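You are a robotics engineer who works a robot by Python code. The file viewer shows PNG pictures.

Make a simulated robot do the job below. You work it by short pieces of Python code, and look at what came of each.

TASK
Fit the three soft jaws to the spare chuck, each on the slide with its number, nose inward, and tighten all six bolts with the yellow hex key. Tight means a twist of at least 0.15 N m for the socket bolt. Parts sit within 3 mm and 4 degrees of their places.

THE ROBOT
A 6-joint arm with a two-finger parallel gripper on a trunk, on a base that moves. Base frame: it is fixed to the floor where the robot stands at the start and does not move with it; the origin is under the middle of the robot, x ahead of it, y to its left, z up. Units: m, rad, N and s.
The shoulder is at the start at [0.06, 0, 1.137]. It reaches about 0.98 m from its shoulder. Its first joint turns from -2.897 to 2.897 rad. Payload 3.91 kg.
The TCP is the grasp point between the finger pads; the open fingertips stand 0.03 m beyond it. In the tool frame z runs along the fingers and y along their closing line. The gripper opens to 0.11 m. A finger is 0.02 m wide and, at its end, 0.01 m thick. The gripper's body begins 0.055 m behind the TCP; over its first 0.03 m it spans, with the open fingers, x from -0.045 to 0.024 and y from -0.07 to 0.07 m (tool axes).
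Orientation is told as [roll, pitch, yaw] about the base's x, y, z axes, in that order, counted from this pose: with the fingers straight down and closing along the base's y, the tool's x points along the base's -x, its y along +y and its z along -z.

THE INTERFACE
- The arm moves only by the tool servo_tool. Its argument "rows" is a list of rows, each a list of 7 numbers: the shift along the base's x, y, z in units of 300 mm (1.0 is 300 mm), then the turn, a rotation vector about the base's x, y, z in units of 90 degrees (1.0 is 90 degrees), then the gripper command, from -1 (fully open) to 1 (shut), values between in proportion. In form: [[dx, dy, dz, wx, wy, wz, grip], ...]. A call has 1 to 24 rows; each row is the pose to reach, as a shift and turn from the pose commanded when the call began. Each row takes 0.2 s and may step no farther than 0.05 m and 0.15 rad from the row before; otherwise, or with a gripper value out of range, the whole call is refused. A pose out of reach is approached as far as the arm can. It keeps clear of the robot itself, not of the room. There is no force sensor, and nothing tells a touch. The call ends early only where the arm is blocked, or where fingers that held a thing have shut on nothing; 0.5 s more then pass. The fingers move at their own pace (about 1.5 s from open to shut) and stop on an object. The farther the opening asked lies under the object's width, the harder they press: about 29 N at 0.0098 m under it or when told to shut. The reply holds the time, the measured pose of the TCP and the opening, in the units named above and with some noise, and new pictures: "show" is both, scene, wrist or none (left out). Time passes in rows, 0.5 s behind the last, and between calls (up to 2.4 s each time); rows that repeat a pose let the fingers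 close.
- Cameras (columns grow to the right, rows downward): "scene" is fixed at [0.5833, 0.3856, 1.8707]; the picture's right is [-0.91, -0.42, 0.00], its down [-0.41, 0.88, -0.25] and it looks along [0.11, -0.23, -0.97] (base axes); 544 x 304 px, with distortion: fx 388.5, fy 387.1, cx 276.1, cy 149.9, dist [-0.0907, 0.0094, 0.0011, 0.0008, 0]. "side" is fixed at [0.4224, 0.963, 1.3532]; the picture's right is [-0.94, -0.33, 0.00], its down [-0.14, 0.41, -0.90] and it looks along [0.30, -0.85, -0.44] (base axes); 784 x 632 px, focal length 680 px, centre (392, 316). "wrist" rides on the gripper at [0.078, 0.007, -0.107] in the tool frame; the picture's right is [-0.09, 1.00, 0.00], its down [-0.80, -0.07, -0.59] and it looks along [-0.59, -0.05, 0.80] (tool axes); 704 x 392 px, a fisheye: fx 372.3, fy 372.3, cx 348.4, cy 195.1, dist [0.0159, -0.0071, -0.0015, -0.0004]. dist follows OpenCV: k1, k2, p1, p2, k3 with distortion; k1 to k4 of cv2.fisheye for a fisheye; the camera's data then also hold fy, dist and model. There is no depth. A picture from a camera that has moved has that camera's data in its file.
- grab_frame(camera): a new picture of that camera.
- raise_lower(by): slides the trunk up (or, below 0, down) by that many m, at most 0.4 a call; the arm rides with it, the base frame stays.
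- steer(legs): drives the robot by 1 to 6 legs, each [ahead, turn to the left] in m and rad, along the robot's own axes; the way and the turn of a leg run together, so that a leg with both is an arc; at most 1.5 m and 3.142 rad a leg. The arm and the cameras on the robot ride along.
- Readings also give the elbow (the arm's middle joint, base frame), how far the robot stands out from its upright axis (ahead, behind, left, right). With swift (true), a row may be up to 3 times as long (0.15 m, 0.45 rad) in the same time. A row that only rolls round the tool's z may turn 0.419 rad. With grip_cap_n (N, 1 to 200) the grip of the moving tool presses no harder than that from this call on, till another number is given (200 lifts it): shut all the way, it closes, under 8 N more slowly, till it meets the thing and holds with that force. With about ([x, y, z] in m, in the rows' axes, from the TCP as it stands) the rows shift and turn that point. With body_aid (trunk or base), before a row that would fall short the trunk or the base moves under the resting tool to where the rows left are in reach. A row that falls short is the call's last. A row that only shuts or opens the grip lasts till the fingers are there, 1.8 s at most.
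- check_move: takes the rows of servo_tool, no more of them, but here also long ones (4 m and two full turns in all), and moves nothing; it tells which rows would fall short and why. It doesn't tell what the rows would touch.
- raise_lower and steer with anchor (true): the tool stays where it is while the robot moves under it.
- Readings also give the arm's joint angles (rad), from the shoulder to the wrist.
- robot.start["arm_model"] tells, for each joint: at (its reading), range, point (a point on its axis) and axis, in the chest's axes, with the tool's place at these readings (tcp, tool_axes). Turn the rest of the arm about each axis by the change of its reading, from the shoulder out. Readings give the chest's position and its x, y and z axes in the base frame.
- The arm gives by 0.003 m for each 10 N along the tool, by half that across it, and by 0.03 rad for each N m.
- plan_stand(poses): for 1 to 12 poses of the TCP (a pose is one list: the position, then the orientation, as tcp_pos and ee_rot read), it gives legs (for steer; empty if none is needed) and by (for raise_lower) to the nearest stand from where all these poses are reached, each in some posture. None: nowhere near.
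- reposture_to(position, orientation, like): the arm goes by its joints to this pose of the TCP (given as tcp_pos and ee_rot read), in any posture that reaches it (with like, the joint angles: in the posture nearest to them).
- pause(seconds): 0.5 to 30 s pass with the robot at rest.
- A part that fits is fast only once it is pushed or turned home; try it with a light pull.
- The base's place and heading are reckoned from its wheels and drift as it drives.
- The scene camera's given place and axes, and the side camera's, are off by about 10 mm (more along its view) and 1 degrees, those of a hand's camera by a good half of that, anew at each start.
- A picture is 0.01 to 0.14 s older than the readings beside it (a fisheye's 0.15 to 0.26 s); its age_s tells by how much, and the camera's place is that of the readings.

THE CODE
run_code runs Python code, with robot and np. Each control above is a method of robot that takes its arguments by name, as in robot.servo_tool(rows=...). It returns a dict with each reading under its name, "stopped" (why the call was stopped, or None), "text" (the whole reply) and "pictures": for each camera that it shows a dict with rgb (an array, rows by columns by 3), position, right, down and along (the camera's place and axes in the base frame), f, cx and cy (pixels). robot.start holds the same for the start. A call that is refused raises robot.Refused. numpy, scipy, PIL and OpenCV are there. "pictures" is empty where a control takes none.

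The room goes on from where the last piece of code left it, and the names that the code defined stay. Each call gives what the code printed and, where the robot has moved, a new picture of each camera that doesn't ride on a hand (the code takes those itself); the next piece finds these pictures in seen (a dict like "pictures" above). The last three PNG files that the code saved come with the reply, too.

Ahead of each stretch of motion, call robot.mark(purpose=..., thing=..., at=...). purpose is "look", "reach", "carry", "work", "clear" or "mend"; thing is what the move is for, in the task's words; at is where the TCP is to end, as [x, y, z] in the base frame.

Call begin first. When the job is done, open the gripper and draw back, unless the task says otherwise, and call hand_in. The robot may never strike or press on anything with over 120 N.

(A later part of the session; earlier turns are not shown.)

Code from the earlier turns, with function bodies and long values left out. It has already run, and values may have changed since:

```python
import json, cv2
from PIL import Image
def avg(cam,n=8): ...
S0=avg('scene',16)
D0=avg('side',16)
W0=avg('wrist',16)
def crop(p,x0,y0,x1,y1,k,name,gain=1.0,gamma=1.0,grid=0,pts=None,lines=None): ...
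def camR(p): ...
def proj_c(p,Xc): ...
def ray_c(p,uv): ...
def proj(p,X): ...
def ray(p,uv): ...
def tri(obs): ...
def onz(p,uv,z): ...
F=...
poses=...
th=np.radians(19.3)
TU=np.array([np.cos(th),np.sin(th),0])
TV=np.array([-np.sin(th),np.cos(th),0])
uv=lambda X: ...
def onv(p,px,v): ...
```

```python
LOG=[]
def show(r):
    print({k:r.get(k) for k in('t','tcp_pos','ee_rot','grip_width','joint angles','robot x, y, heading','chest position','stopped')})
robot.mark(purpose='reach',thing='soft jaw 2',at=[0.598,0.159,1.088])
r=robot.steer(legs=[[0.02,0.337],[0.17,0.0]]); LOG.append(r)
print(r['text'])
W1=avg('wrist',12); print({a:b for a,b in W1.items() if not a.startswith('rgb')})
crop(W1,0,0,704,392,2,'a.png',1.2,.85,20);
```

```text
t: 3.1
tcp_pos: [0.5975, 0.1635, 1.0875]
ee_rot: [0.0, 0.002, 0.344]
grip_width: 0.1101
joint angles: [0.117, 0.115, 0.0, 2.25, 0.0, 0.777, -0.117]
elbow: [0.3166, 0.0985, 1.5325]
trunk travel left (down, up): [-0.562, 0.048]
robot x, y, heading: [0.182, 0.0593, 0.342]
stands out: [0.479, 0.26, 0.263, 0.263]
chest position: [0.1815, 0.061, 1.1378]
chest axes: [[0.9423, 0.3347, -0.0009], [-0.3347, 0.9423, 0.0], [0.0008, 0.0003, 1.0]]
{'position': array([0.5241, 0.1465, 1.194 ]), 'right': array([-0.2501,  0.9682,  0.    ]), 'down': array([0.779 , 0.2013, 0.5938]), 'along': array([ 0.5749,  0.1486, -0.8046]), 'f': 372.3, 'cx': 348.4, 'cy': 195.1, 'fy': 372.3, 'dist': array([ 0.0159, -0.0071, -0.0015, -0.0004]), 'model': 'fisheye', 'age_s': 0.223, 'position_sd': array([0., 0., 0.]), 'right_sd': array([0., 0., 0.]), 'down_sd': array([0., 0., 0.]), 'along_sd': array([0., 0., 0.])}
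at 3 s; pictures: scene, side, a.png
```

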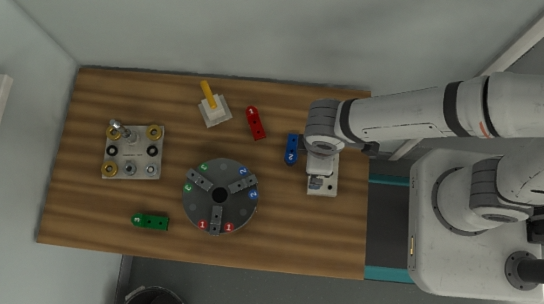

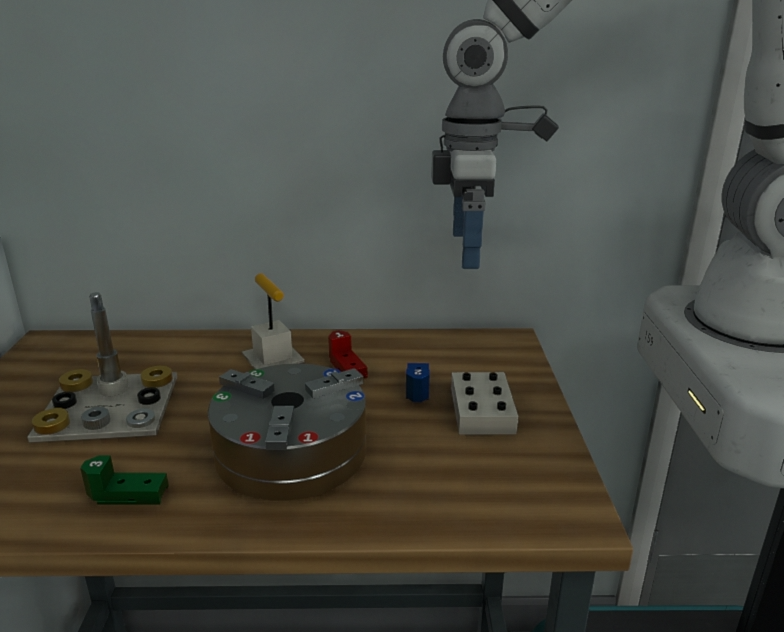

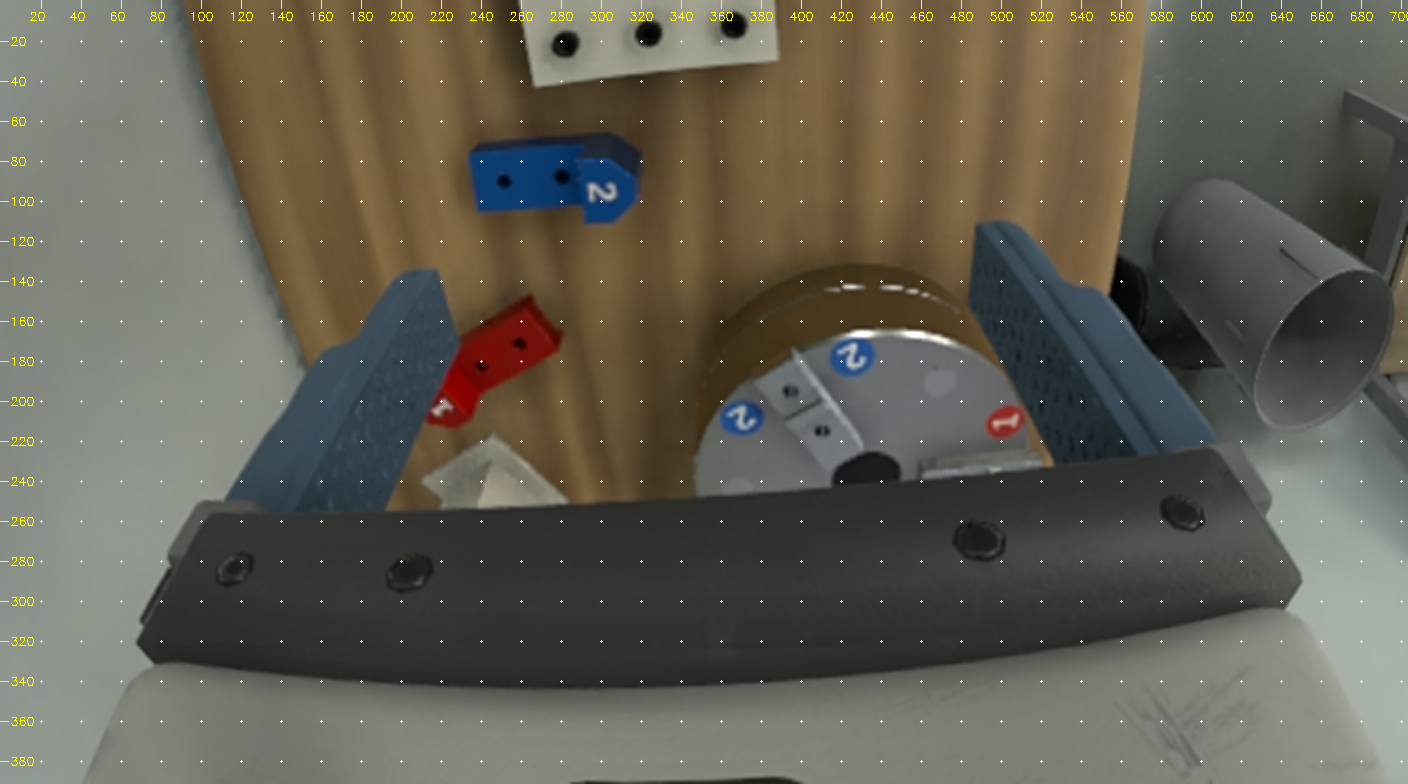

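```python
D1=avg('side',12); S1=avg('scene',8)
crop(W1,100,55,330,265,6,'a.png',1.5,.75,10)
crop(W1,340,100,620,260,5,'b.png',1.4,.8,10)
crop(D1,425,140,525,280,7,'c.png',1.4,.8,10);
```

```text
at 3 s; pictures: a.png, b.png, c.png
```

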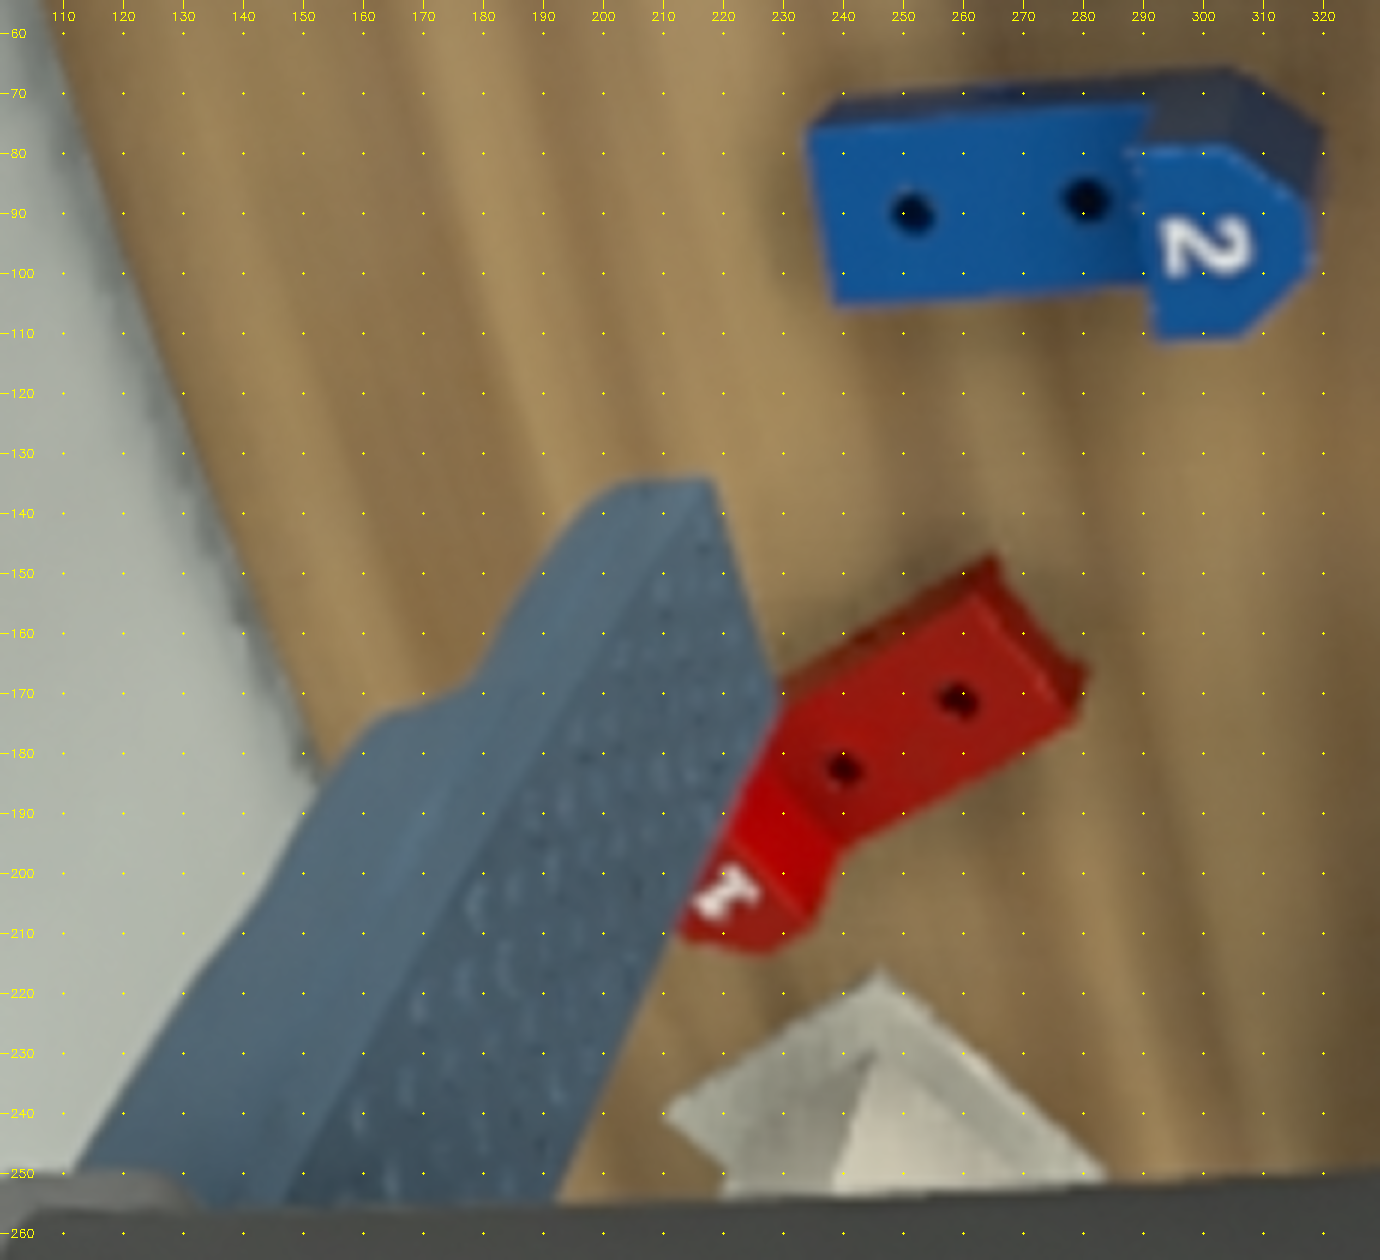

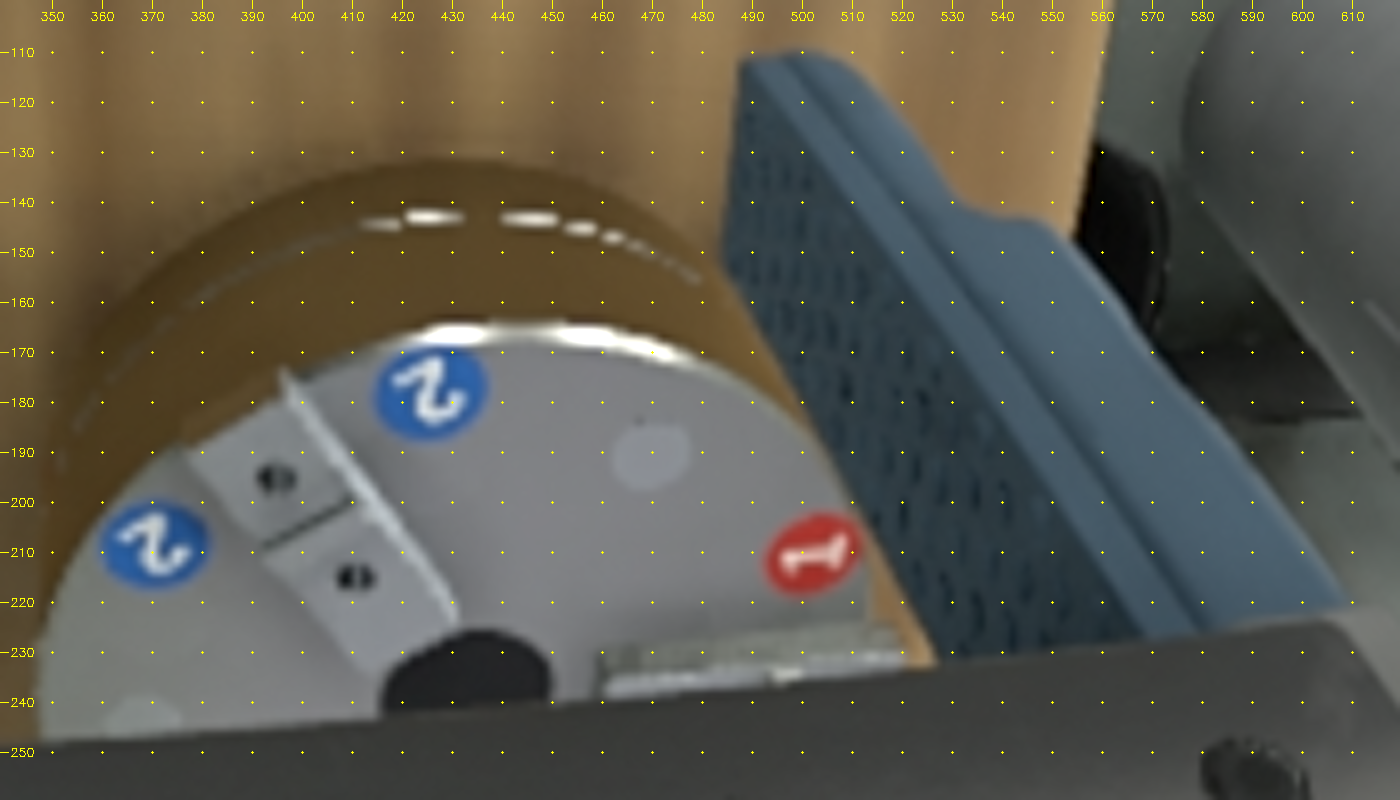

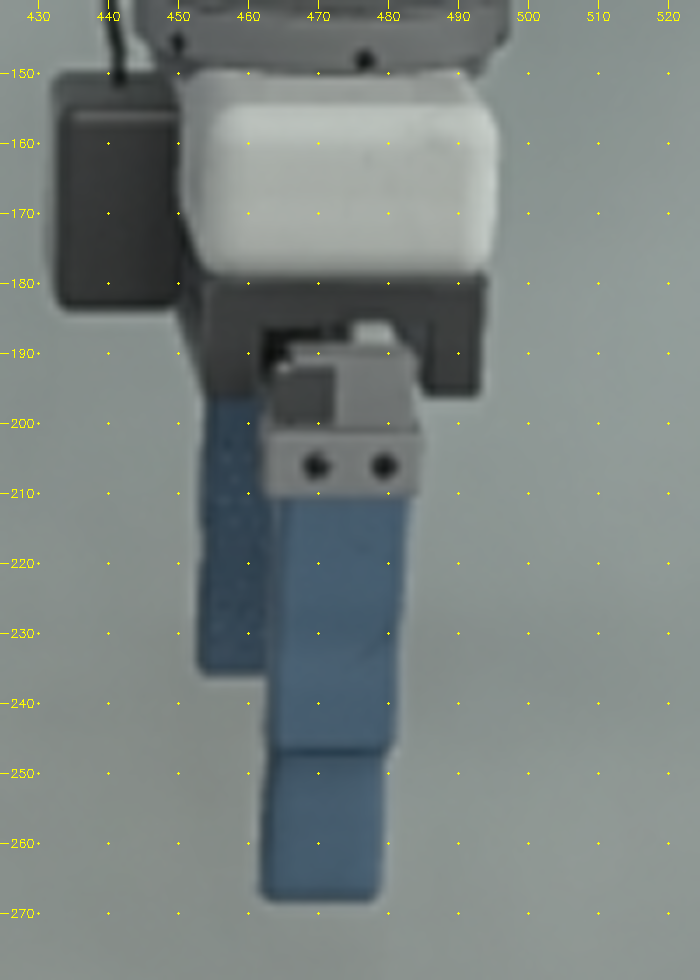

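```python
src=r'''
import numpy as np, cv2, pickle, time
from scipy.spatial.transform import Rotation as Rot
from scipy.ndimage import map_coordinates, gaussian_filter1d
import scipy.sparse as sp, scipy.sparse.linalg as spl
from scipy.spatial import cKDTree
R0=np.diag([-1.,1,-1])
def Rz(a): c,s=np.cos(a),np.sin(a); return np.array([[c,-s,0],[s,c,0],[0,0,1.]])
def Ry(a): c,s=np.cos(a),np.sin(a); return np.array([[c,0,s],[0,1.,0],[-s,0,c]])
def Rx(a): c,s=np.cos(a),np.sin(a); return np.array([[1.,0,0],[0,c,-s],[0,s,c]])
def rv(v): return cv2.Rodrigues(np.array(v,float))[0]
def lg(R): return Rot.from_matrix(R).as_rotvec()
def Ree(e): return Rz(e[2])@Ry(e[1])@Rx(e[0])@R0
def eeR(R): return Rot.from_matrix(R@R0).as_euler('xyz')
class TD(dict):
    used=None
    def __getitem__(s,k):
        if s.used is not None: s.used.add(k)
        return dict.__getitem__(s,k)
def par(k,m,sd,reset=True):
    PR[k]=(m,sd)
    if reset or k not in P: P[k]=m
def par6(n,sdp,sdr,m=None):
    m=np.zeros(6) if m is None else m
    sd=np.r_[np.ones(3)*sdp,np.ones(3)*sdr]
    for i,a in enumerate(('x','y','z','rx','ry','rz')): par(n+'.'+a,float(m[i]),sd[i])
def g3(n): return np.array([P[n+'.x'],P[n+'.y'],P[n+'.z']])
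def gr(n): return np.array([P[n+'.rx'],P[n+'.ry'],P[n+'.rz']])
def toolT(st): s=ST[st]; return s['p']+g3(st), rv(gr(st))@s['R']
def camT(v):
    v=V[v]
    if v['cam']=='wrist':
        p,R=toolT(v['st']); return p+R@(HEp+g3('he')), R@rv(gr('he'))@HER
    return v['pic']['position']+g3(v['cam']), rv(gr(v['cam']))@v['R']
def vproj(v,X):
    c,R=camT(v); return proj_c(V[v]['pic'],(np.atleast_2d(X)-c)@R)
def vpic(v):
    c,R=camT(v); p=dict(V[v]['pic']); p.update(position=c,right=R[:,0],down=R[:,1],along=R[:,2]); return p
def seg(a,b):
    a=np.array(a,float);b=np.array(b,float)
    return a,b
def curve_pts(c,t):
    t=np.asarray(t)[:,None]
    if c[0]=='l': return np.array(c[1])*(1-t)+np.array(c[2])*t
    a=2*np.pi*t; return np.array(c[1])+c[2]*np.c_[np.cos(a),np.sin(a),0*a]
def prism(poly,z0,z1):
    poly=np.array(poly,float); cen=poly.mean(0); N=[];D=[]
    for a,b in zip(poly,np.roll(poly,-1,0)):
        n=np.array([b[1]-a[1],a[0]-b[0]]); n/=np.linalg.norm(n)
        if n@(a-cen)<0: n=-n
        N.append([n[0],n[1],0]); D.append(n@a)
    return np.array(N+[[0,0,1],[0,0,-1]]),np.array(D+[z1,-z0])
def box(x0,x1,y0,y1,z0,z1): return prism([(x0,y0),(x1,y0),(x1,y1),(x0,y1)],z0,z1)
def cyl(x,y,r,z0,z1,n=16): a=np.arange(n)*2*np.pi/n; return prism(np.c_[x+r*np.cos(a),y+r*np.sin(a)],z0,z1)
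def hits(sol,c,X,grow):
    N,D=sol; d=X-c; den=d@N.T; num=(D+grow)-N@c
    with np.errstate(all='ignore'): t=num/den
    t0=np.where(den<0,t,-np.inf).max(1); t1=np.where(den>0,t,np.inf).min(1)
    return (np.maximum(t0,0)<np.minimum(t1,1))
def sil(cl,x,y,r,z0,z1):
    d=np.array([cl[0]-x,cl[1]-y]); L=np.linalg.norm(d); a=np.arctan2(d[1],d[0]); b=np.arccos(min(r/L,1)); o=[]
    for s in(1,-1):
        q=(x+r*np.cos(a+s*b),y+r*np.sin(a+s*b)); o.append(('l',(*q,z0),(*q,z1)))
    return o
# models: f(st, camera in local frame, want solids) -> curves or solids
def m_jaw(st,cl,sol=False):
    t,b,c,n,w,w2,h1,h2,hs,hr=[P[k] for k in('jt','jb','jc','jn','jw','jw2','jh1','jh2','hs','jhr')]
    nose=[(b,-w),(c,-w),(n,-w2),(n,w2),(c,w),(b,w)]
    if sol: return [box(-t,b,-w,w,0,h1),prism(nose,0.004,h2)]
    C={'tl':('l',(-t,w,h1),(b,w,h1)),'tr':('l',(-t,-w,h1),(b,-w,h1)),'tt':('l',(-t,-w,h1),(-t,w,h1)),'hi':('c',(hs/2,0,h1),hr),'ho':('c',(-hs/2,0,h1),hr),
       'bl':('l',(-t,P['jwf'],0),(b+.008,P['jwf'],0)),'br':('l',(-t,-P['jwf'],0),(b+.008,-P['jwf'],0)),'nb':('l',(b,-w,h1),(b,w,h1)),
       'vl':('l',(-t,w,0.004),(-t,w,h1)),'vr':('l',(-t,-w,0.004),(-t,-w,h1))}
    for i in range(6):
        C['n%d'%i]=('l',(*nose[i],h2),(*nose[(i+1)%6],h2)); C['v%d'%i]=('l',(*nose[i],h1 if i in(0,5) else 0.005),(*nose[i],h2))
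    return C
def m_slide(st,cl,sol=False):
    w,a,b,hs,hr,kw,kh=[P[k] for k in('sw','sa','sb','hs','shr','kw','kh')]
    if sol: return [box(-b,a,-w,w,-.012,0),box(-kw,kw,-w,w,0,kh)]
    return {'l0':('l',(-b,w,0),(-kw-.001,w,0)),'l1':('l',(kw+.001,w,0),(a,w,0)),'r0':('l',(-b,-w,0),(-kw-.001,-w,0)),'r1':('l',(kw+.001,-w,0),(a,-w,0)),'a':('l',(a,-w,0),(a,w,0)),'b':('l',(-b,-w,0),(-b,w,0)),'hi':('c',(hs/2,0,0),hr),'ho':('c',(-hs/2,0,0),hr)}
def m_chuck(st,cl,sol=False):
    if sol: return [cyl(0,0,0.098,-.08,-.0005,24)]
    C={'bore':('c',(0,0,0),P['cbr'])}
    dx,dy,dr,gx,grr=P['cdx'],P['cdy'],P['cdr'],P['cgx'],P['cgr']
    for i in range(3):
        R=Rz(i*2*np.pi/3)
        C['dl%d'%i]=('c',R@[dx,dy,0],dr); C['dr%d'%i]=('c',R@[dx,-dy,0],dr); C['g%d'%i]=('c',R@[-gx,0,0],grr)
    return C
def m_block(st,cl,sol=False):
    a,b=P['ba'],P['bb']
    if sol: return [box(-a,a,-b,b,-.03,0)]
    q=[(-a,-b,0),(a,-b,0),(a,b,0),(-a,b,0)]
    return {'e%d'%i:('l',q[i],q[(i+1)%4]) for i in range(4)}
def m_head(st,cl,sol=False):
    r,h=P['br'],P['bh']
    if sol: return [cyl(0,0,r,0,h)]
    return {'top':('c',(0,0,h),r),'bot':('c',(0,0,0),r)}
def m_fing(st,cl,sol=False):
    w=P[st+'.w']/2; fx,fz=P['fx'],P['fz']
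    if sol: return [box(-fx,fx,s*w,s*(w+.01),-.05,fz) for s in(1,-1)]+[box(-fx,fx,s*(w+.002),s*(w+.02),-.05,.006) for s in(1,-1)]+[box(-.045,.024,-.07,.07,-.1,-.05)]
    C={}
    for s,n in((1,'p'),(-1,'m')):
        C[n+'tip']=('l',(-fx+.002,s*w,fz),(fx-.002,s*w,fz)); C[n+'far']=('l',(-fx,s*w,-.035),(-fx,s*w,fz-.002)); C[n+'near']=('l',(fx,s*w,-.035),(fx,s*w,fz-.002))
        C[n+'end']=('l',(fx,s*(w+.001),fz),(fx,s*(w+.005),fz))
    return C
def T_jaw(n): return lambda st:(np.array([P[n+'.x'],P[n+'.y'],P['tz']]),Rz(P[n+'.a']))
def T_chuck(st): return g3('c'),Rz(P['c.a'])
def T_slide(i):
    def f(st):
        R=Rz(P['c.a']+(i-1)*2*np.pi/3); return g3('c')+R@[P['rm'],0,P['sz']],R@Rz(np.pi)
    return f
def T_block(st): return g3('b'),Rz(P['b.a'])
def T_bolt(i):
    def f(st):
        p,R=T_block(st); return p+R@[P['bs']*(.5-i%2)+P['b%d.x'%i],P['bs']*(i//2-1)+P['b%d.y'%i],0],R
    return f
def T_hand(n,Rn):
    def f(st):
        p,R=toolT(st); return p+R@g3(n),R@rv(gr(n))@Rn
    return f
def ocurves(v,o):
    st=V[v]['st']; m,T=OBJ[o]; p,R=T(st); c,Rc=camT(v); return m(st,(c-p)@R),p,R,c,Rc
def visible(v,o,X):
    st=V[v]['st']; c,_=camT(v); ok=np.ones(len(X),bool)
    for q in ST[st]['objs']:
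        m,T=OBJ[q]; p,R=T(st); cl=(c-p)@R
        for s in m(st,cl,True): ok&=~hits(s,cl,(X-p)@R,-0.0002 if (q==o or (q,o) in TOUCH or (q[0],o[0]) in TOUCH) else 0.0015)
    return ok
def samples(v,objs=None,step=1.5):
    out=[]; H,W=V[v]['pic']['rgb'].shape[:2]
    for o in (objs or ST[V[v]['st']]['objs']):
        C,p,R,c,Rc=ocurves(v,o); cl=(c-p)@R
        for k,cv in C.items():
            X=curve_pts(cv,np.linspace(0,1,13))@R.T+p
            if (((X-c)@Rc)[:,2]<0.01).any(): continue
            L=np.linalg.norm(np.diff(vproj(v,X),axis=0),axis=1).sum(); n=int(L/step)
            if n<1: continue
            t=(np.arange(n)+.5)/n; Xl=curve_pts(cv,t); X=Xl@R.T+p; u=vproj(v,X); d=vproj(v,curve_pts(cv,t+1e-4)@R.T+p)-u; d/=np.linalg.norm(d,axis=1)[:,None]
            ok=(u[:,0]>4)&(u[:,0]<W-5)&(u[:,1]>4)&(u[:,1]<H-5)
            if not ok.any(): continue
            ok&=visible(v,o,X)
            if k=='top': ok&=(Xl[:,:2]*(cl[:2]-Xl[:,:2])).sum(1)<0
            if k=='bot': ok&=(Xl[:,:2]*(cl[:2]-Xl[:,:2])).sum(1)>0
            if ok.any(): out.append(dict(o=o,k=k,t=t[ok],u=u[ok],n=np.c_[-d[:,1],d[:,0]][ok]))
    return out
def measure(v,objs=None,rng=3,thr=5,gap=3,skip=()):
    Sm=samples(v); img=V[v]['pic']['rgbf']
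    if not Sm: return
    allu=np.vstack([s['u'] for s in Sm]); ids=np.concatenate([[i]*len(s['t']) for i,s in enumerate(Sm)]); tree=cKDTree(allu)
    objs=objs or ST[V[v]['st']]['objs']; res={o:[] for o in objs}; ds=np.arange(-rng-2,rng+2.01,.25); skip=set(skip)|set(V[v].get('skip',()))
    for i,s in enumerate(Sm):
        if s['o'] not in objs or s['o'] in skip or (s['o'],s['k']) in skip: continue
        ok=np.array([ (ids[l]==i).all() for l in tree.query_ball_point(s['u'],gap)])
        tg=np.c_[s['n'][:,1],-s['n'][:,0]]; pr=0
        for a in(-.6,0,.6):
            Q=(s['u']+a*tg)[:,None]+ds[None,:,None]*s['n'][:,None]
            pr=pr+np.stack([map_coordinates(img[...,ch],[Q[...,1],Q[...,0]],order=1,mode='nearest') for ch in range(3)],-1)/3
        g=np.linalg.norm(gaussian_filter1d(pr,2.4,axis=1,order=1),axis=2)*4
        g=g[:,7:-7]; d2=ds[7:-7]; j=g.argmax(1); ok&=(j>0)&(j<len(d2)-1); j=np.clip(j,1,len(d2)-2); I=np.arange(len(j))
        a,b,c=g[I,j-1],g[I,j],g[I,j+1]; off=d2[j]+.25*.5*(a-c)/np.minimum(a-2*b+c,-1e-9); ok&=b>thr
        if ok.any(): res[s['o']].append((s['k'],s['t'][ok],(s['u']+off[:,None]*s['n'])[ok],s['n'][ok],np.minimum(b[ok]/15,1)))
    for o,L in res.items():
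        if L: EDG[(v,o)]=L; BL[('e',v,o)]=edge_block(v,o)
        else: BL.pop(('e',v,o),None); EDG.pop((v,o),None)
def edge_block(v,o):
    L=EDG[(v,o)]; U=np.vstack([l[2] for l in L]); N=np.vstack([l[3] for l in L]); w=np.concatenate([l[4]/np.sqrt(1+len(l[1])/12) for l in L])/0.35
    def f():
        C,p,R,c,Rc=ocurves(v,o); X=np.vstack([curve_pts(C[l[0]],l[1]) for l in L])@R.T+p
        return ((proj_c(V[v]['pic'],(X-c)@Rc)-U)*N).sum(1)*w
    return f
def pt_block(v,o,fl,uv,sd=.7):
    def f():
        p,R=OBJ[o][1](V[v]['st']); return (vproj(v,p+R@np.array(fl()))[0]-uv)/sd
    return f
def solve(free=None,it=6,rob=1.0,verbose=True):
    deps={}
    for k,f in BL.items():
        P.used=set(); f(); deps[k]=P.used; P.used=None
    names=[n for n in P if PR[n][1]>0 and (free is None or free(n))]; ix={n:i for i,n in enumerate(names)}
    act=[(k,[n for n in deps[k] if n in ix]) for k in BL]; act=[a for a in act if a[1]]
    sd=np.array([PR[n][1] for n in names]); mu=np.array([PR[n][0] for n in names])
    for _ in range(it):
        x=np.array([P[n] for n in names]); H=np.eye(len(names)); g=(x-mu)/sd; cost=0;cnt=0
        for k,ns in act:
            f=BL[k]; r=f(); J=np.empty((len(r),len(ns))); I=[ix[n] for n in ns]
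            for j,n in enumerate(ns):
                o=P[n]; P[n]=o+1e-6; J[:,j]=(f()-r)/1e-6*PR[n][1]; P[n]=o
            w=1/(1+(r/rob)**2) if k[0]=='e' else np.ones(len(r))
            H[np.ix_(I,I)]+=J.T@(J*w[:,None]); g[I]+=J.T@(w*r); cost+=(w*r*r).sum();cnt+=len(r)
        dx=-np.linalg.solve(H,g)*sd
        for n,d in zip(names,dx): P[n]=P[n]+d
        if abs(dx).max()<5e-6: break
    s=np.sqrt(np.diag(np.linalg.inv(H)))*sd; SD.update(zip(names,s))
    if verbose: print('rms',round(np.sqrt(cost/max(cnt,1)),3),cnt,'step',abs(dx).max().round(6))
def pp(*pre):
    for q in pre: print('  '.join('%s %.2f(%.2f)'%(n,P[n]*1e3,SD.get(n,0)*1e3) for n in P if (n.startswith(q+'.') if q else '.' not in n)))
def overlay(v,box=None,k=2,name='a.png',gain=1.4,gamma=.8,objs=None,grid=0):
    pic=V[v]['pic']; H,W=pic['rgb'].shape[:2]; x0,y0,x1,y1=[int(a) for a in (box or (0,0,W,H))]; x0=max(x0,0);y0=max(y0,0)
    im=crop(pic,x0,y0,x1,y1,k,None,gain,gamma,grid)
    for s in samples(v,objs,step=max(.7,5/k)):
        for u in s['u']: cv2.circle(im,(int(((u[0]-x0+.5)*k-.5)*16),int(((u[1]-y0+.5)*k-.5)*16)),12,(255,255,0),-1,cv2.LINE_AA,4)
    if name: Image.fromarray(im).save(name)
    return im
def addview(name,cam,pic,st): V[name]=dict(cam=cam,pic=pic,st=st,R=camR(pic))
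'''
open('lib.py','w').write(src); exec(src)
P=TD();PR={};SD={};V={};ST={};BL={};EDG={};OBJ={}
TOUCH={('c','s'),('s','c'),('B','b'),('b','B')}
HER=R0.T@camR(W0); HEp=np.array([0.078,0.007,-0.107])
par6('he',.004,.008);par6('side',.01,.015);par6('scene',.01,.015)
for k,(m,s_) in dict(jt=(.032,.003),jb=(.026,.003),jc=(.040,.003),jn=(.054,.003),jw=(.016,.002),jwf=(.0165,.002),jw2=(.005,.002),jh1=(.020,.004),jh2=(.045,.004),hs=(.032,.002),jhr=(.0037,.001),
  sw=(.0125,.002),sa=(.046,.004),sb=(.032,.004),shr=(.0033,.001),kw=(.003,.001),kh=(.003,.001),cbr=(.02,.002),cdx=(.08,.004),cdy=(.034,.004),cdr=(.012,.002),cgx=(.075,.004),cgr=(.009,.002),
  ba=(.04,.003),bb=(.06,.003),bs=(.04,.002),br=(.0055,.001),bh=(.007,.002),fx=(.01,.0002),fz=(.03,.0004),tz=(.803,.01),rm=(.072,.003),sz=(.011,.003)).items(): par(k,m,s_)
for n,(x,y,a) in dict(j1=(.787,.101,-.783),j2=(.670,.107,1.85),j3=(.914,.460,.32)).items():
    par(n+'.x',x,.03);par(n+'.y',y,.03);par(n+'.a',a,.1); OBJ[n]=(m_jaw,T_jaw(n))
for n,q in dict(c=(.7795,.322,.884,1.92),b=(.563,.144,.834,.337)).items():
    for a,m in zip('xyza',q): par(n+'.'+a,m,.05)
OBJ['c']=(m_chuck,T_chuck);OBJ['B']=(m_block,T_block);OBJ['f']=(m_fing,toolT)
for i in(1,2,3): OBJ['s%d'%i]=(m_slide,T_slide(i))
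for i in range(6): OBJ['b%d'%i]=(m_head,T_bolt(i)); par('b%d.x'%i,0,.0002);par('b%d.y'%i,0,.0002)
PRESENT=list(OBJ)
def addstop(st,p,R,w,sdp=.0007,sdr=.0015):
    ST[st]=dict(p=np.array(p,float),R=R,objs=list(PRESENT)); par6(st,sdp,sdr); par(st+'.w',w,.0002)
addstop('t0',[0.4272,-0.043,1.088],Ree([0,0,0]),.11,np.array([.003,.003,.0007]),np.array([.001,.001,.008]))
addstop('t1',[0.5983,0.163,1.0878],Ree([0,0.0012,0.3413]),.11,.0005,.001)
addview('w0','wrist',W0,'t0');addview('d0','side',D0,'t0');addview('s0','scene',S0,'t0');addview('w1','wrist',W1,'t1');addview('d1','side',D1,'t1')
def loc(k):
    if k[0]=='s': return 's'+k[1],lambda:(P['hs']/2*(1 if k[2]=='i' else -1),0,0)
    if k[0]=='j': return 'j'+k[1],lambda:(P['hs']/2*(1 if k[2]=='i' else -1),0,P['jh1'])
    if k[0]=='n': return 'j'+k[1],lambda:(P['nx'],0,P['jh2'])
    if k[0]=='b': return k,lambda:(0,0,P['bh']/2)
    if k=='cc': return 'c',lambda:(0,0,0)
par('nx',.038,.004)
def addpt(v,k,u,sd=.6): o,fl=loc(k); BL[('p',v,k)]=pt_block(v,o,fl,np.array(u),sd)
for k,(a,b) in F.items():
    if k[0] in 'sjnbc': addpt('s0',k,a,1.5 if k in('j3i','j3o','n3') else .5);addpt('d0',k,b)
for k,w in dict(b1=(473.5,147.3),b0=(481.5,174.2),b5=(536.5,123.4),j2o=(456.5,221.3),j2i=(478.7,214.3),n2=(502,222),s1o=(646.3,267.3)).items(): addpt('w0',k,w)
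for k,w in dict(b0=(282,21.5),b2=(323.7,16.3),b4=(366.8,12),j2o=(251.5,90),j2i=(280.5,87.7),n2=(300.5,95.5),j1o=(259.1,171.1),j1i=(240.2,182.6),n1=(220.3,203.5),s2o=(394.7,195.2),s2i=(410.5,215.1)).items(): addpt('w1',k,w)
for i,(l,u) in enumerate([((.01,-.055,.03),(218.3,133.5)),((-.01,-.055,.03),(229.8,171.5)),((.01,.055,.03),(487.2,111.3)),((-.01,.055,.03),(483.7,152.5))]): BL[('p','w1','f%d'%i)]=pt_block('w1','f',lambda l=l:l,np.array(u))
BL[('p','d1','f')]=pt_block('d1','f',lambda:(-.01,-.055,.03),np.array((452.5,236)))
BL[('p','d1','f2')]=pt_block('d1','f',lambda:(0,.063,.03),np.array((470,268.3)))
BL[('p','d0','f2')]=pt_block('d0','f',lambda:(0,.063,.03),np.array((610.2,230.7)))
solve(it=10);pp('he','side','scene','t0','t1','','c','b','j1','j2','j3')
overlay('w1',(100,0,620,270),3,'a.png');overlay('d1',(70,140,540,520),3,'b.png');overlay('s0',(120,95,350,245),6,'c.png');
```

```text
rms 0.354 134 step 0.0
he.x -7.55(0.56)  he.y -1.19(0.65)  he.z 3.63(0.47)  he.rx 6.59(3.22)  he.ry 4.77(3.75)  he.rz 6.78(2.87)
side.x -3.40(3.58)  side.y -5.74(4.52)  side.z -1.93(3.29)  side.rx -7.15(3.14)  side.ry -2.05(3.44)  side.rz -0.33(3.76)
scene.x 3.01(6.72)  scene.y -7.17(6.47)  scene.z -0.90(4.86)  scene.rx -6.91(6.38)  scene.ry -8.53(6.70)  scene.rz 9.00(3.78)
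t0.x 2.28(1.24)  t0.y 1.67(1.35)  t0.z -0.11(0.62)  t0.rx -0.04(0.98)  t0.ry -0.08(0.97)  t0.rz -1.23(3.37)  t0.w 110.00(0.20)
t1.x -0.07(0.49)  t1.y 0.00(0.49)  t1.z 0.06(0.47)  t1.rx -0.13(0.99)  t1.ry 0.24(0.97)  t1.rz -0.06(0.99)  t1.w 110.00(0.20)
jt 32.00(3.00)  jb 26.00(3.00)  jc 40.00(3.00)  jn 54.00(3.00)  jw 16.00(2.00)  jwf 16.50(2.00)  jw2 5.00(2.00)  jh1 19.52(2.75)  jh2 45.66(2.74)  hs 31.68(0.39)  jhr 3.70(1.00)  sw 12.50(2.00)  sa 46.00(4.00)  sb 32.00(4.00)  shr 3.30(1.00)  kw 3.00(1.00)  kh 3.00(1.00)  cbr 20.00(2.00)  cdx 80.00(4.00)  cdy 34.00(4.00)  cdr 12.00(2.00)  cgx 75.00(4.00)  cgr 9.00(2.00)  ba 40.00(3.00)  bb 60.00(3.00)  bs 39.79(0.30)  br 5.50(1.00)  bh 7.00(2.00)  fx 10.00(0.20)  fz 30.00(0.40)  tz 804.12(3.20)  rm 71.30(0.49)  sz 11.00(0.91)  nx 40.42(0.47)
c.x 786.14(1.59)  c.y 307.29(1.29)  c.z 882.93(1.81)  c.a 1918.72(5.26)
b.x 569.93(1.01)  b.y 126.99(0.91)  b.z 832.81(1.86)  b.a 344.35(6.67)
j1.x 794.97(1.76)  j1.y 85.20(1.34)  j1.a -776.36(14.20)
j2.x 678.91(1.24)  j2.y 90.11(1.09)  j2.a 1850.49(12.21)
j3.x 923.49(2.78)  j3.y 446.08(2.28)  j3.a 340.96(25.61)
at 3 s; pictures: a.png, b.png, c.png
```

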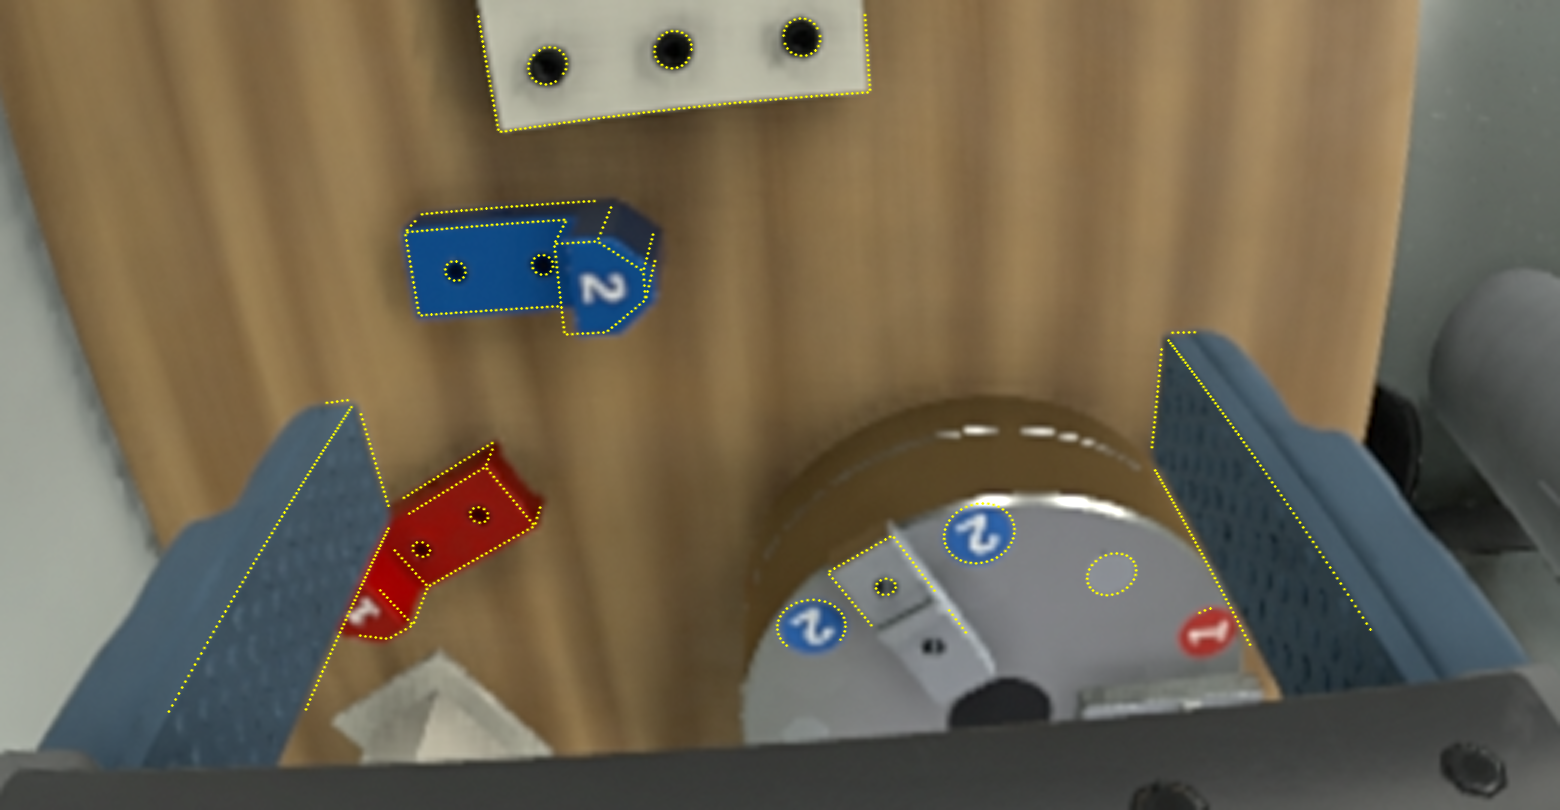

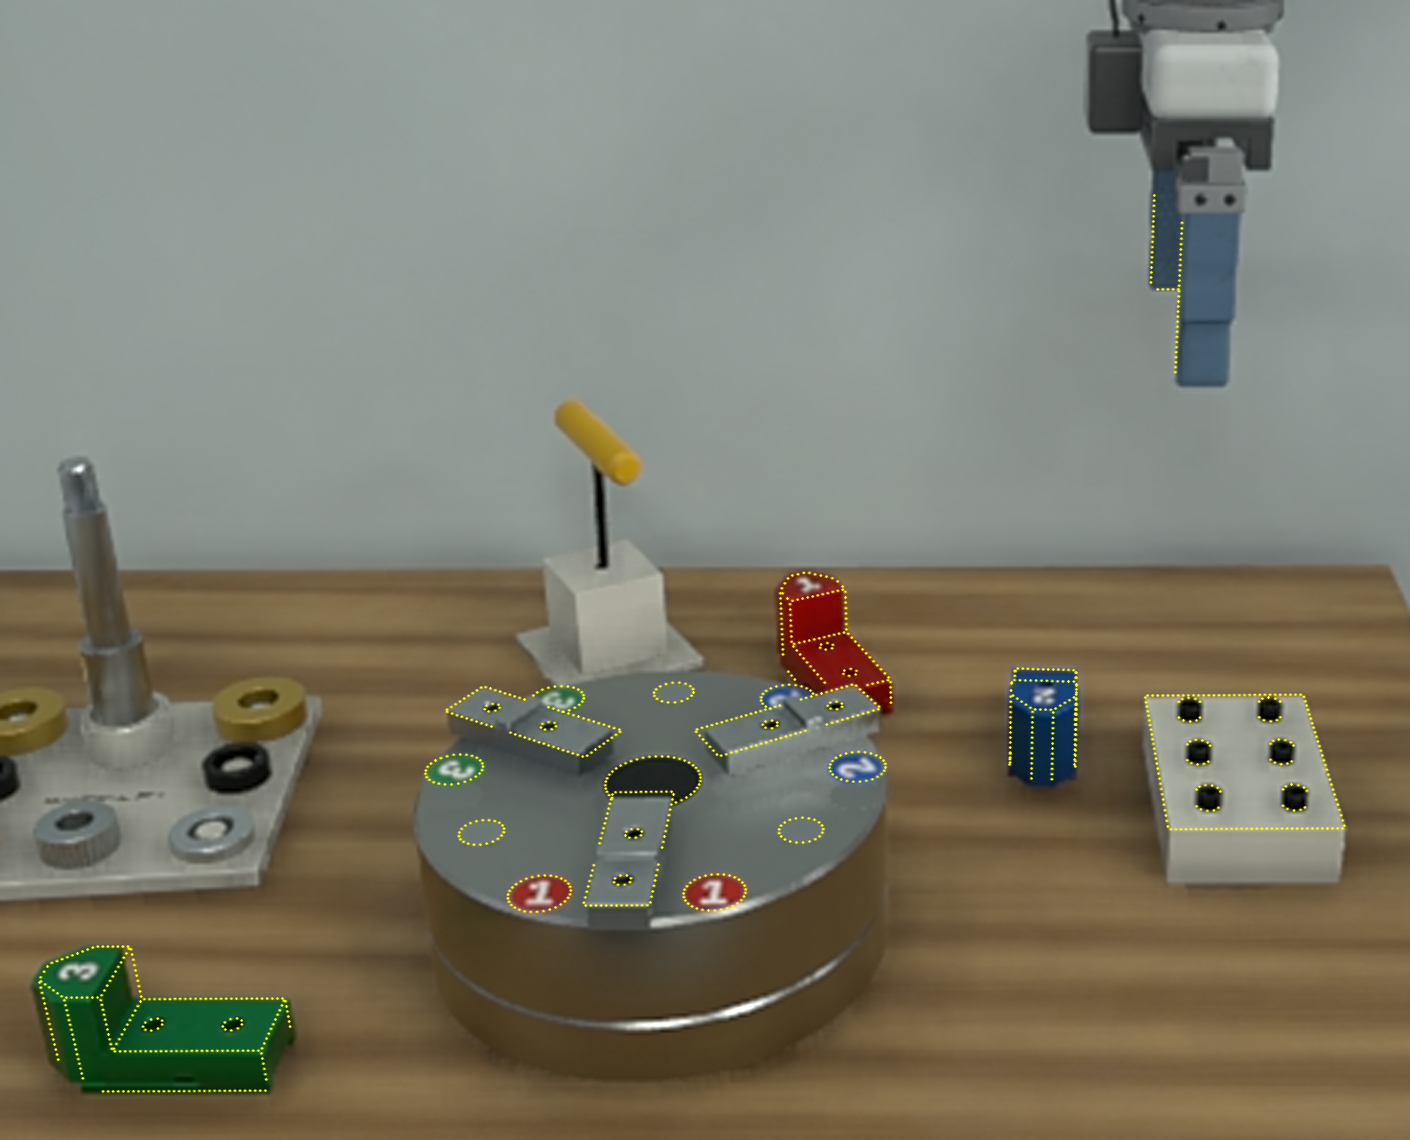

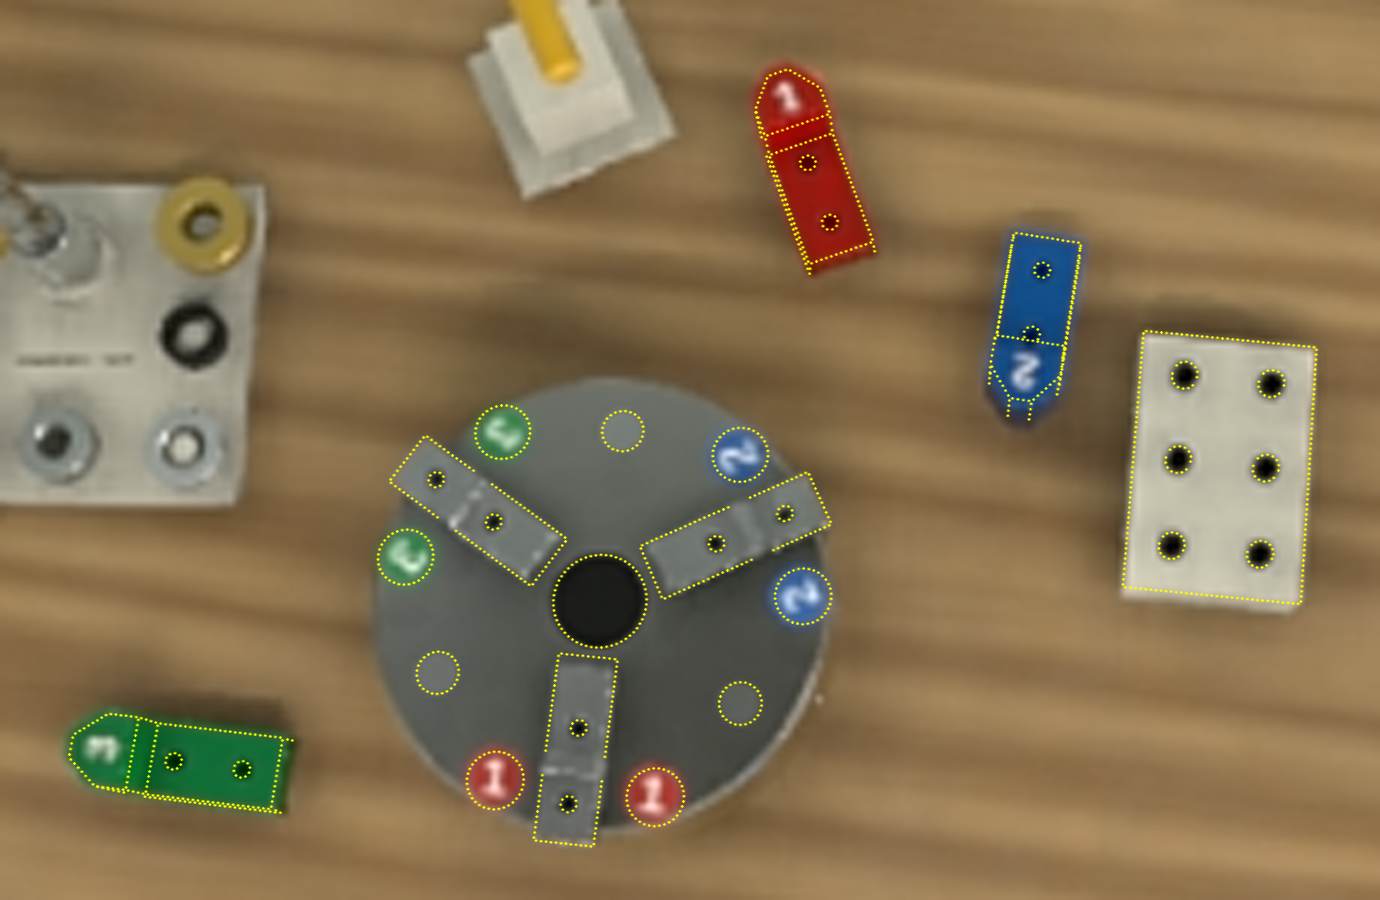

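```python
src=src.replace("box(-.045,.024,-.07,.07,-.1,-.05)","box(-.045,.023,-.07,.07,-.1,-.0555)"); exec(src); OBJ['f']=(m_fing,toolT)
P['jb']=.028;P['jn']=.056;P['jc']=.042
ST['t0']['objs']=list(PRESENT)
t0=time.time()
for it in range(3):
    for v in ('w0','w1','d1','s0'): measure(v,rng=3 if it==0 else 2)
    measure('d0',['f'])
    if it==1:
        for k in [k for k in BL if k[0]=='p']: del BL[k]
    solve()
print(time.time()-t0)
pp('he','side','scene','t0','t1','','c','b','j1','j2','j3')
overlay('w1',(100,0,620,270),3,'a.png');overlay('d1',(70,320,380,520),5,'b.png');
```

```text
rms 0.455 3059 step 5.6e-05
rms 0.396 2917 step 5.8e-05
rms 0.392 2935 step 2.1e-05
7.969624280929565
he.x -8.25(0.14)  he.y -0.95(0.18)  he.z 3.69(0.44)  he.rx 5.91(0.81)  he.ry 7.30(0.94)  he.rz 10.44(0.91)
side.x 3.25(1.39)  side.y -20.54(2.22)  side.z -4.80(1.14)  side.rx -5.88(0.85)  side.ry 0.66(0.86)  side.rz -4.29(1.44)
scene.x 0.88(2.05)  scene.y -9.50(2.45)  scene.z -13.17(2.19)  scene.rx -8.63(2.39)  scene.ry -10.12(2.03)  scene.rz 6.28(1.50)
t0.x 3.76(0.73)  t0.y 6.01(0.90)  t0.z -0.60(0.52)  t0.rx -0.57(0.96)  t0.ry -0.66(0.84)  t0.rz -3.94(1.85)  t0.w 110.15(0.14)
t1.x -0.12(0.49)  t1.y -0.07(0.49)  t1.z 0.34(0.44)  t1.rx 0.04(0.87)  t1.ry 1.26(0.81)  t1.rz 0.08(0.98)  t1.w 110.10(0.14)
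jt 33.05(0.16)  jb 29.53(0.19)  jc 43.81(0.27)  jn 56.47(0.27)  jw 16.89(0.07)  jwf 16.61(0.20)  jw2 5.36(0.29)  jh1 19.52(0.30)  jh2 44.76(0.34)  hs 31.06(0.17)  jhr 3.71(0.07)  sw 11.75(0.07)  sa 41.21(0.24)  sb 31.23(0.21)  shr 3.45(0.09)  kw 3.00(1.00)  kh 3.00(1.00)  cbr 20.09(0.15)  cdx 77.96(0.26)  cdy 33.04(0.13)  cdr 11.03(0.08)  cgx 73.76(0.30)  cgr 8.51(0.16)  ba 39.08(0.13)  bb 58.66(0.17)  bs 38.96(0.15)  br 5.74(0.06)  bh 7.37(0.21)  fx 9.64(0.03)  fz 29.94(0.40)  tz 808.24(1.16)  rm 69.86(0.24)  sz 10.94(0.13)  nx 38.00(4.00)
c.x 782.10(0.80)  c.y 304.08(0.70)  c.z 886.96(0.96)  c.a 1916.97(1.63)
b.x 568.92(0.55)  b.y 127.61(0.57)  b.z 837.36(1.04)  b.a 339.97(2.08)
j1.x 790.41(0.84)  j1.y 85.44(0.70)  j1.a -791.73(3.74)
j2.x 676.25(0.63)  j2.y 90.92(0.62)  j2.a 1851.68(2.66)
j3.x 917.61(1.24)  j3.y 439.37(1.03)  j3.a 331.03(4.51)
at 3 s; pictures: a.png, b.png
```

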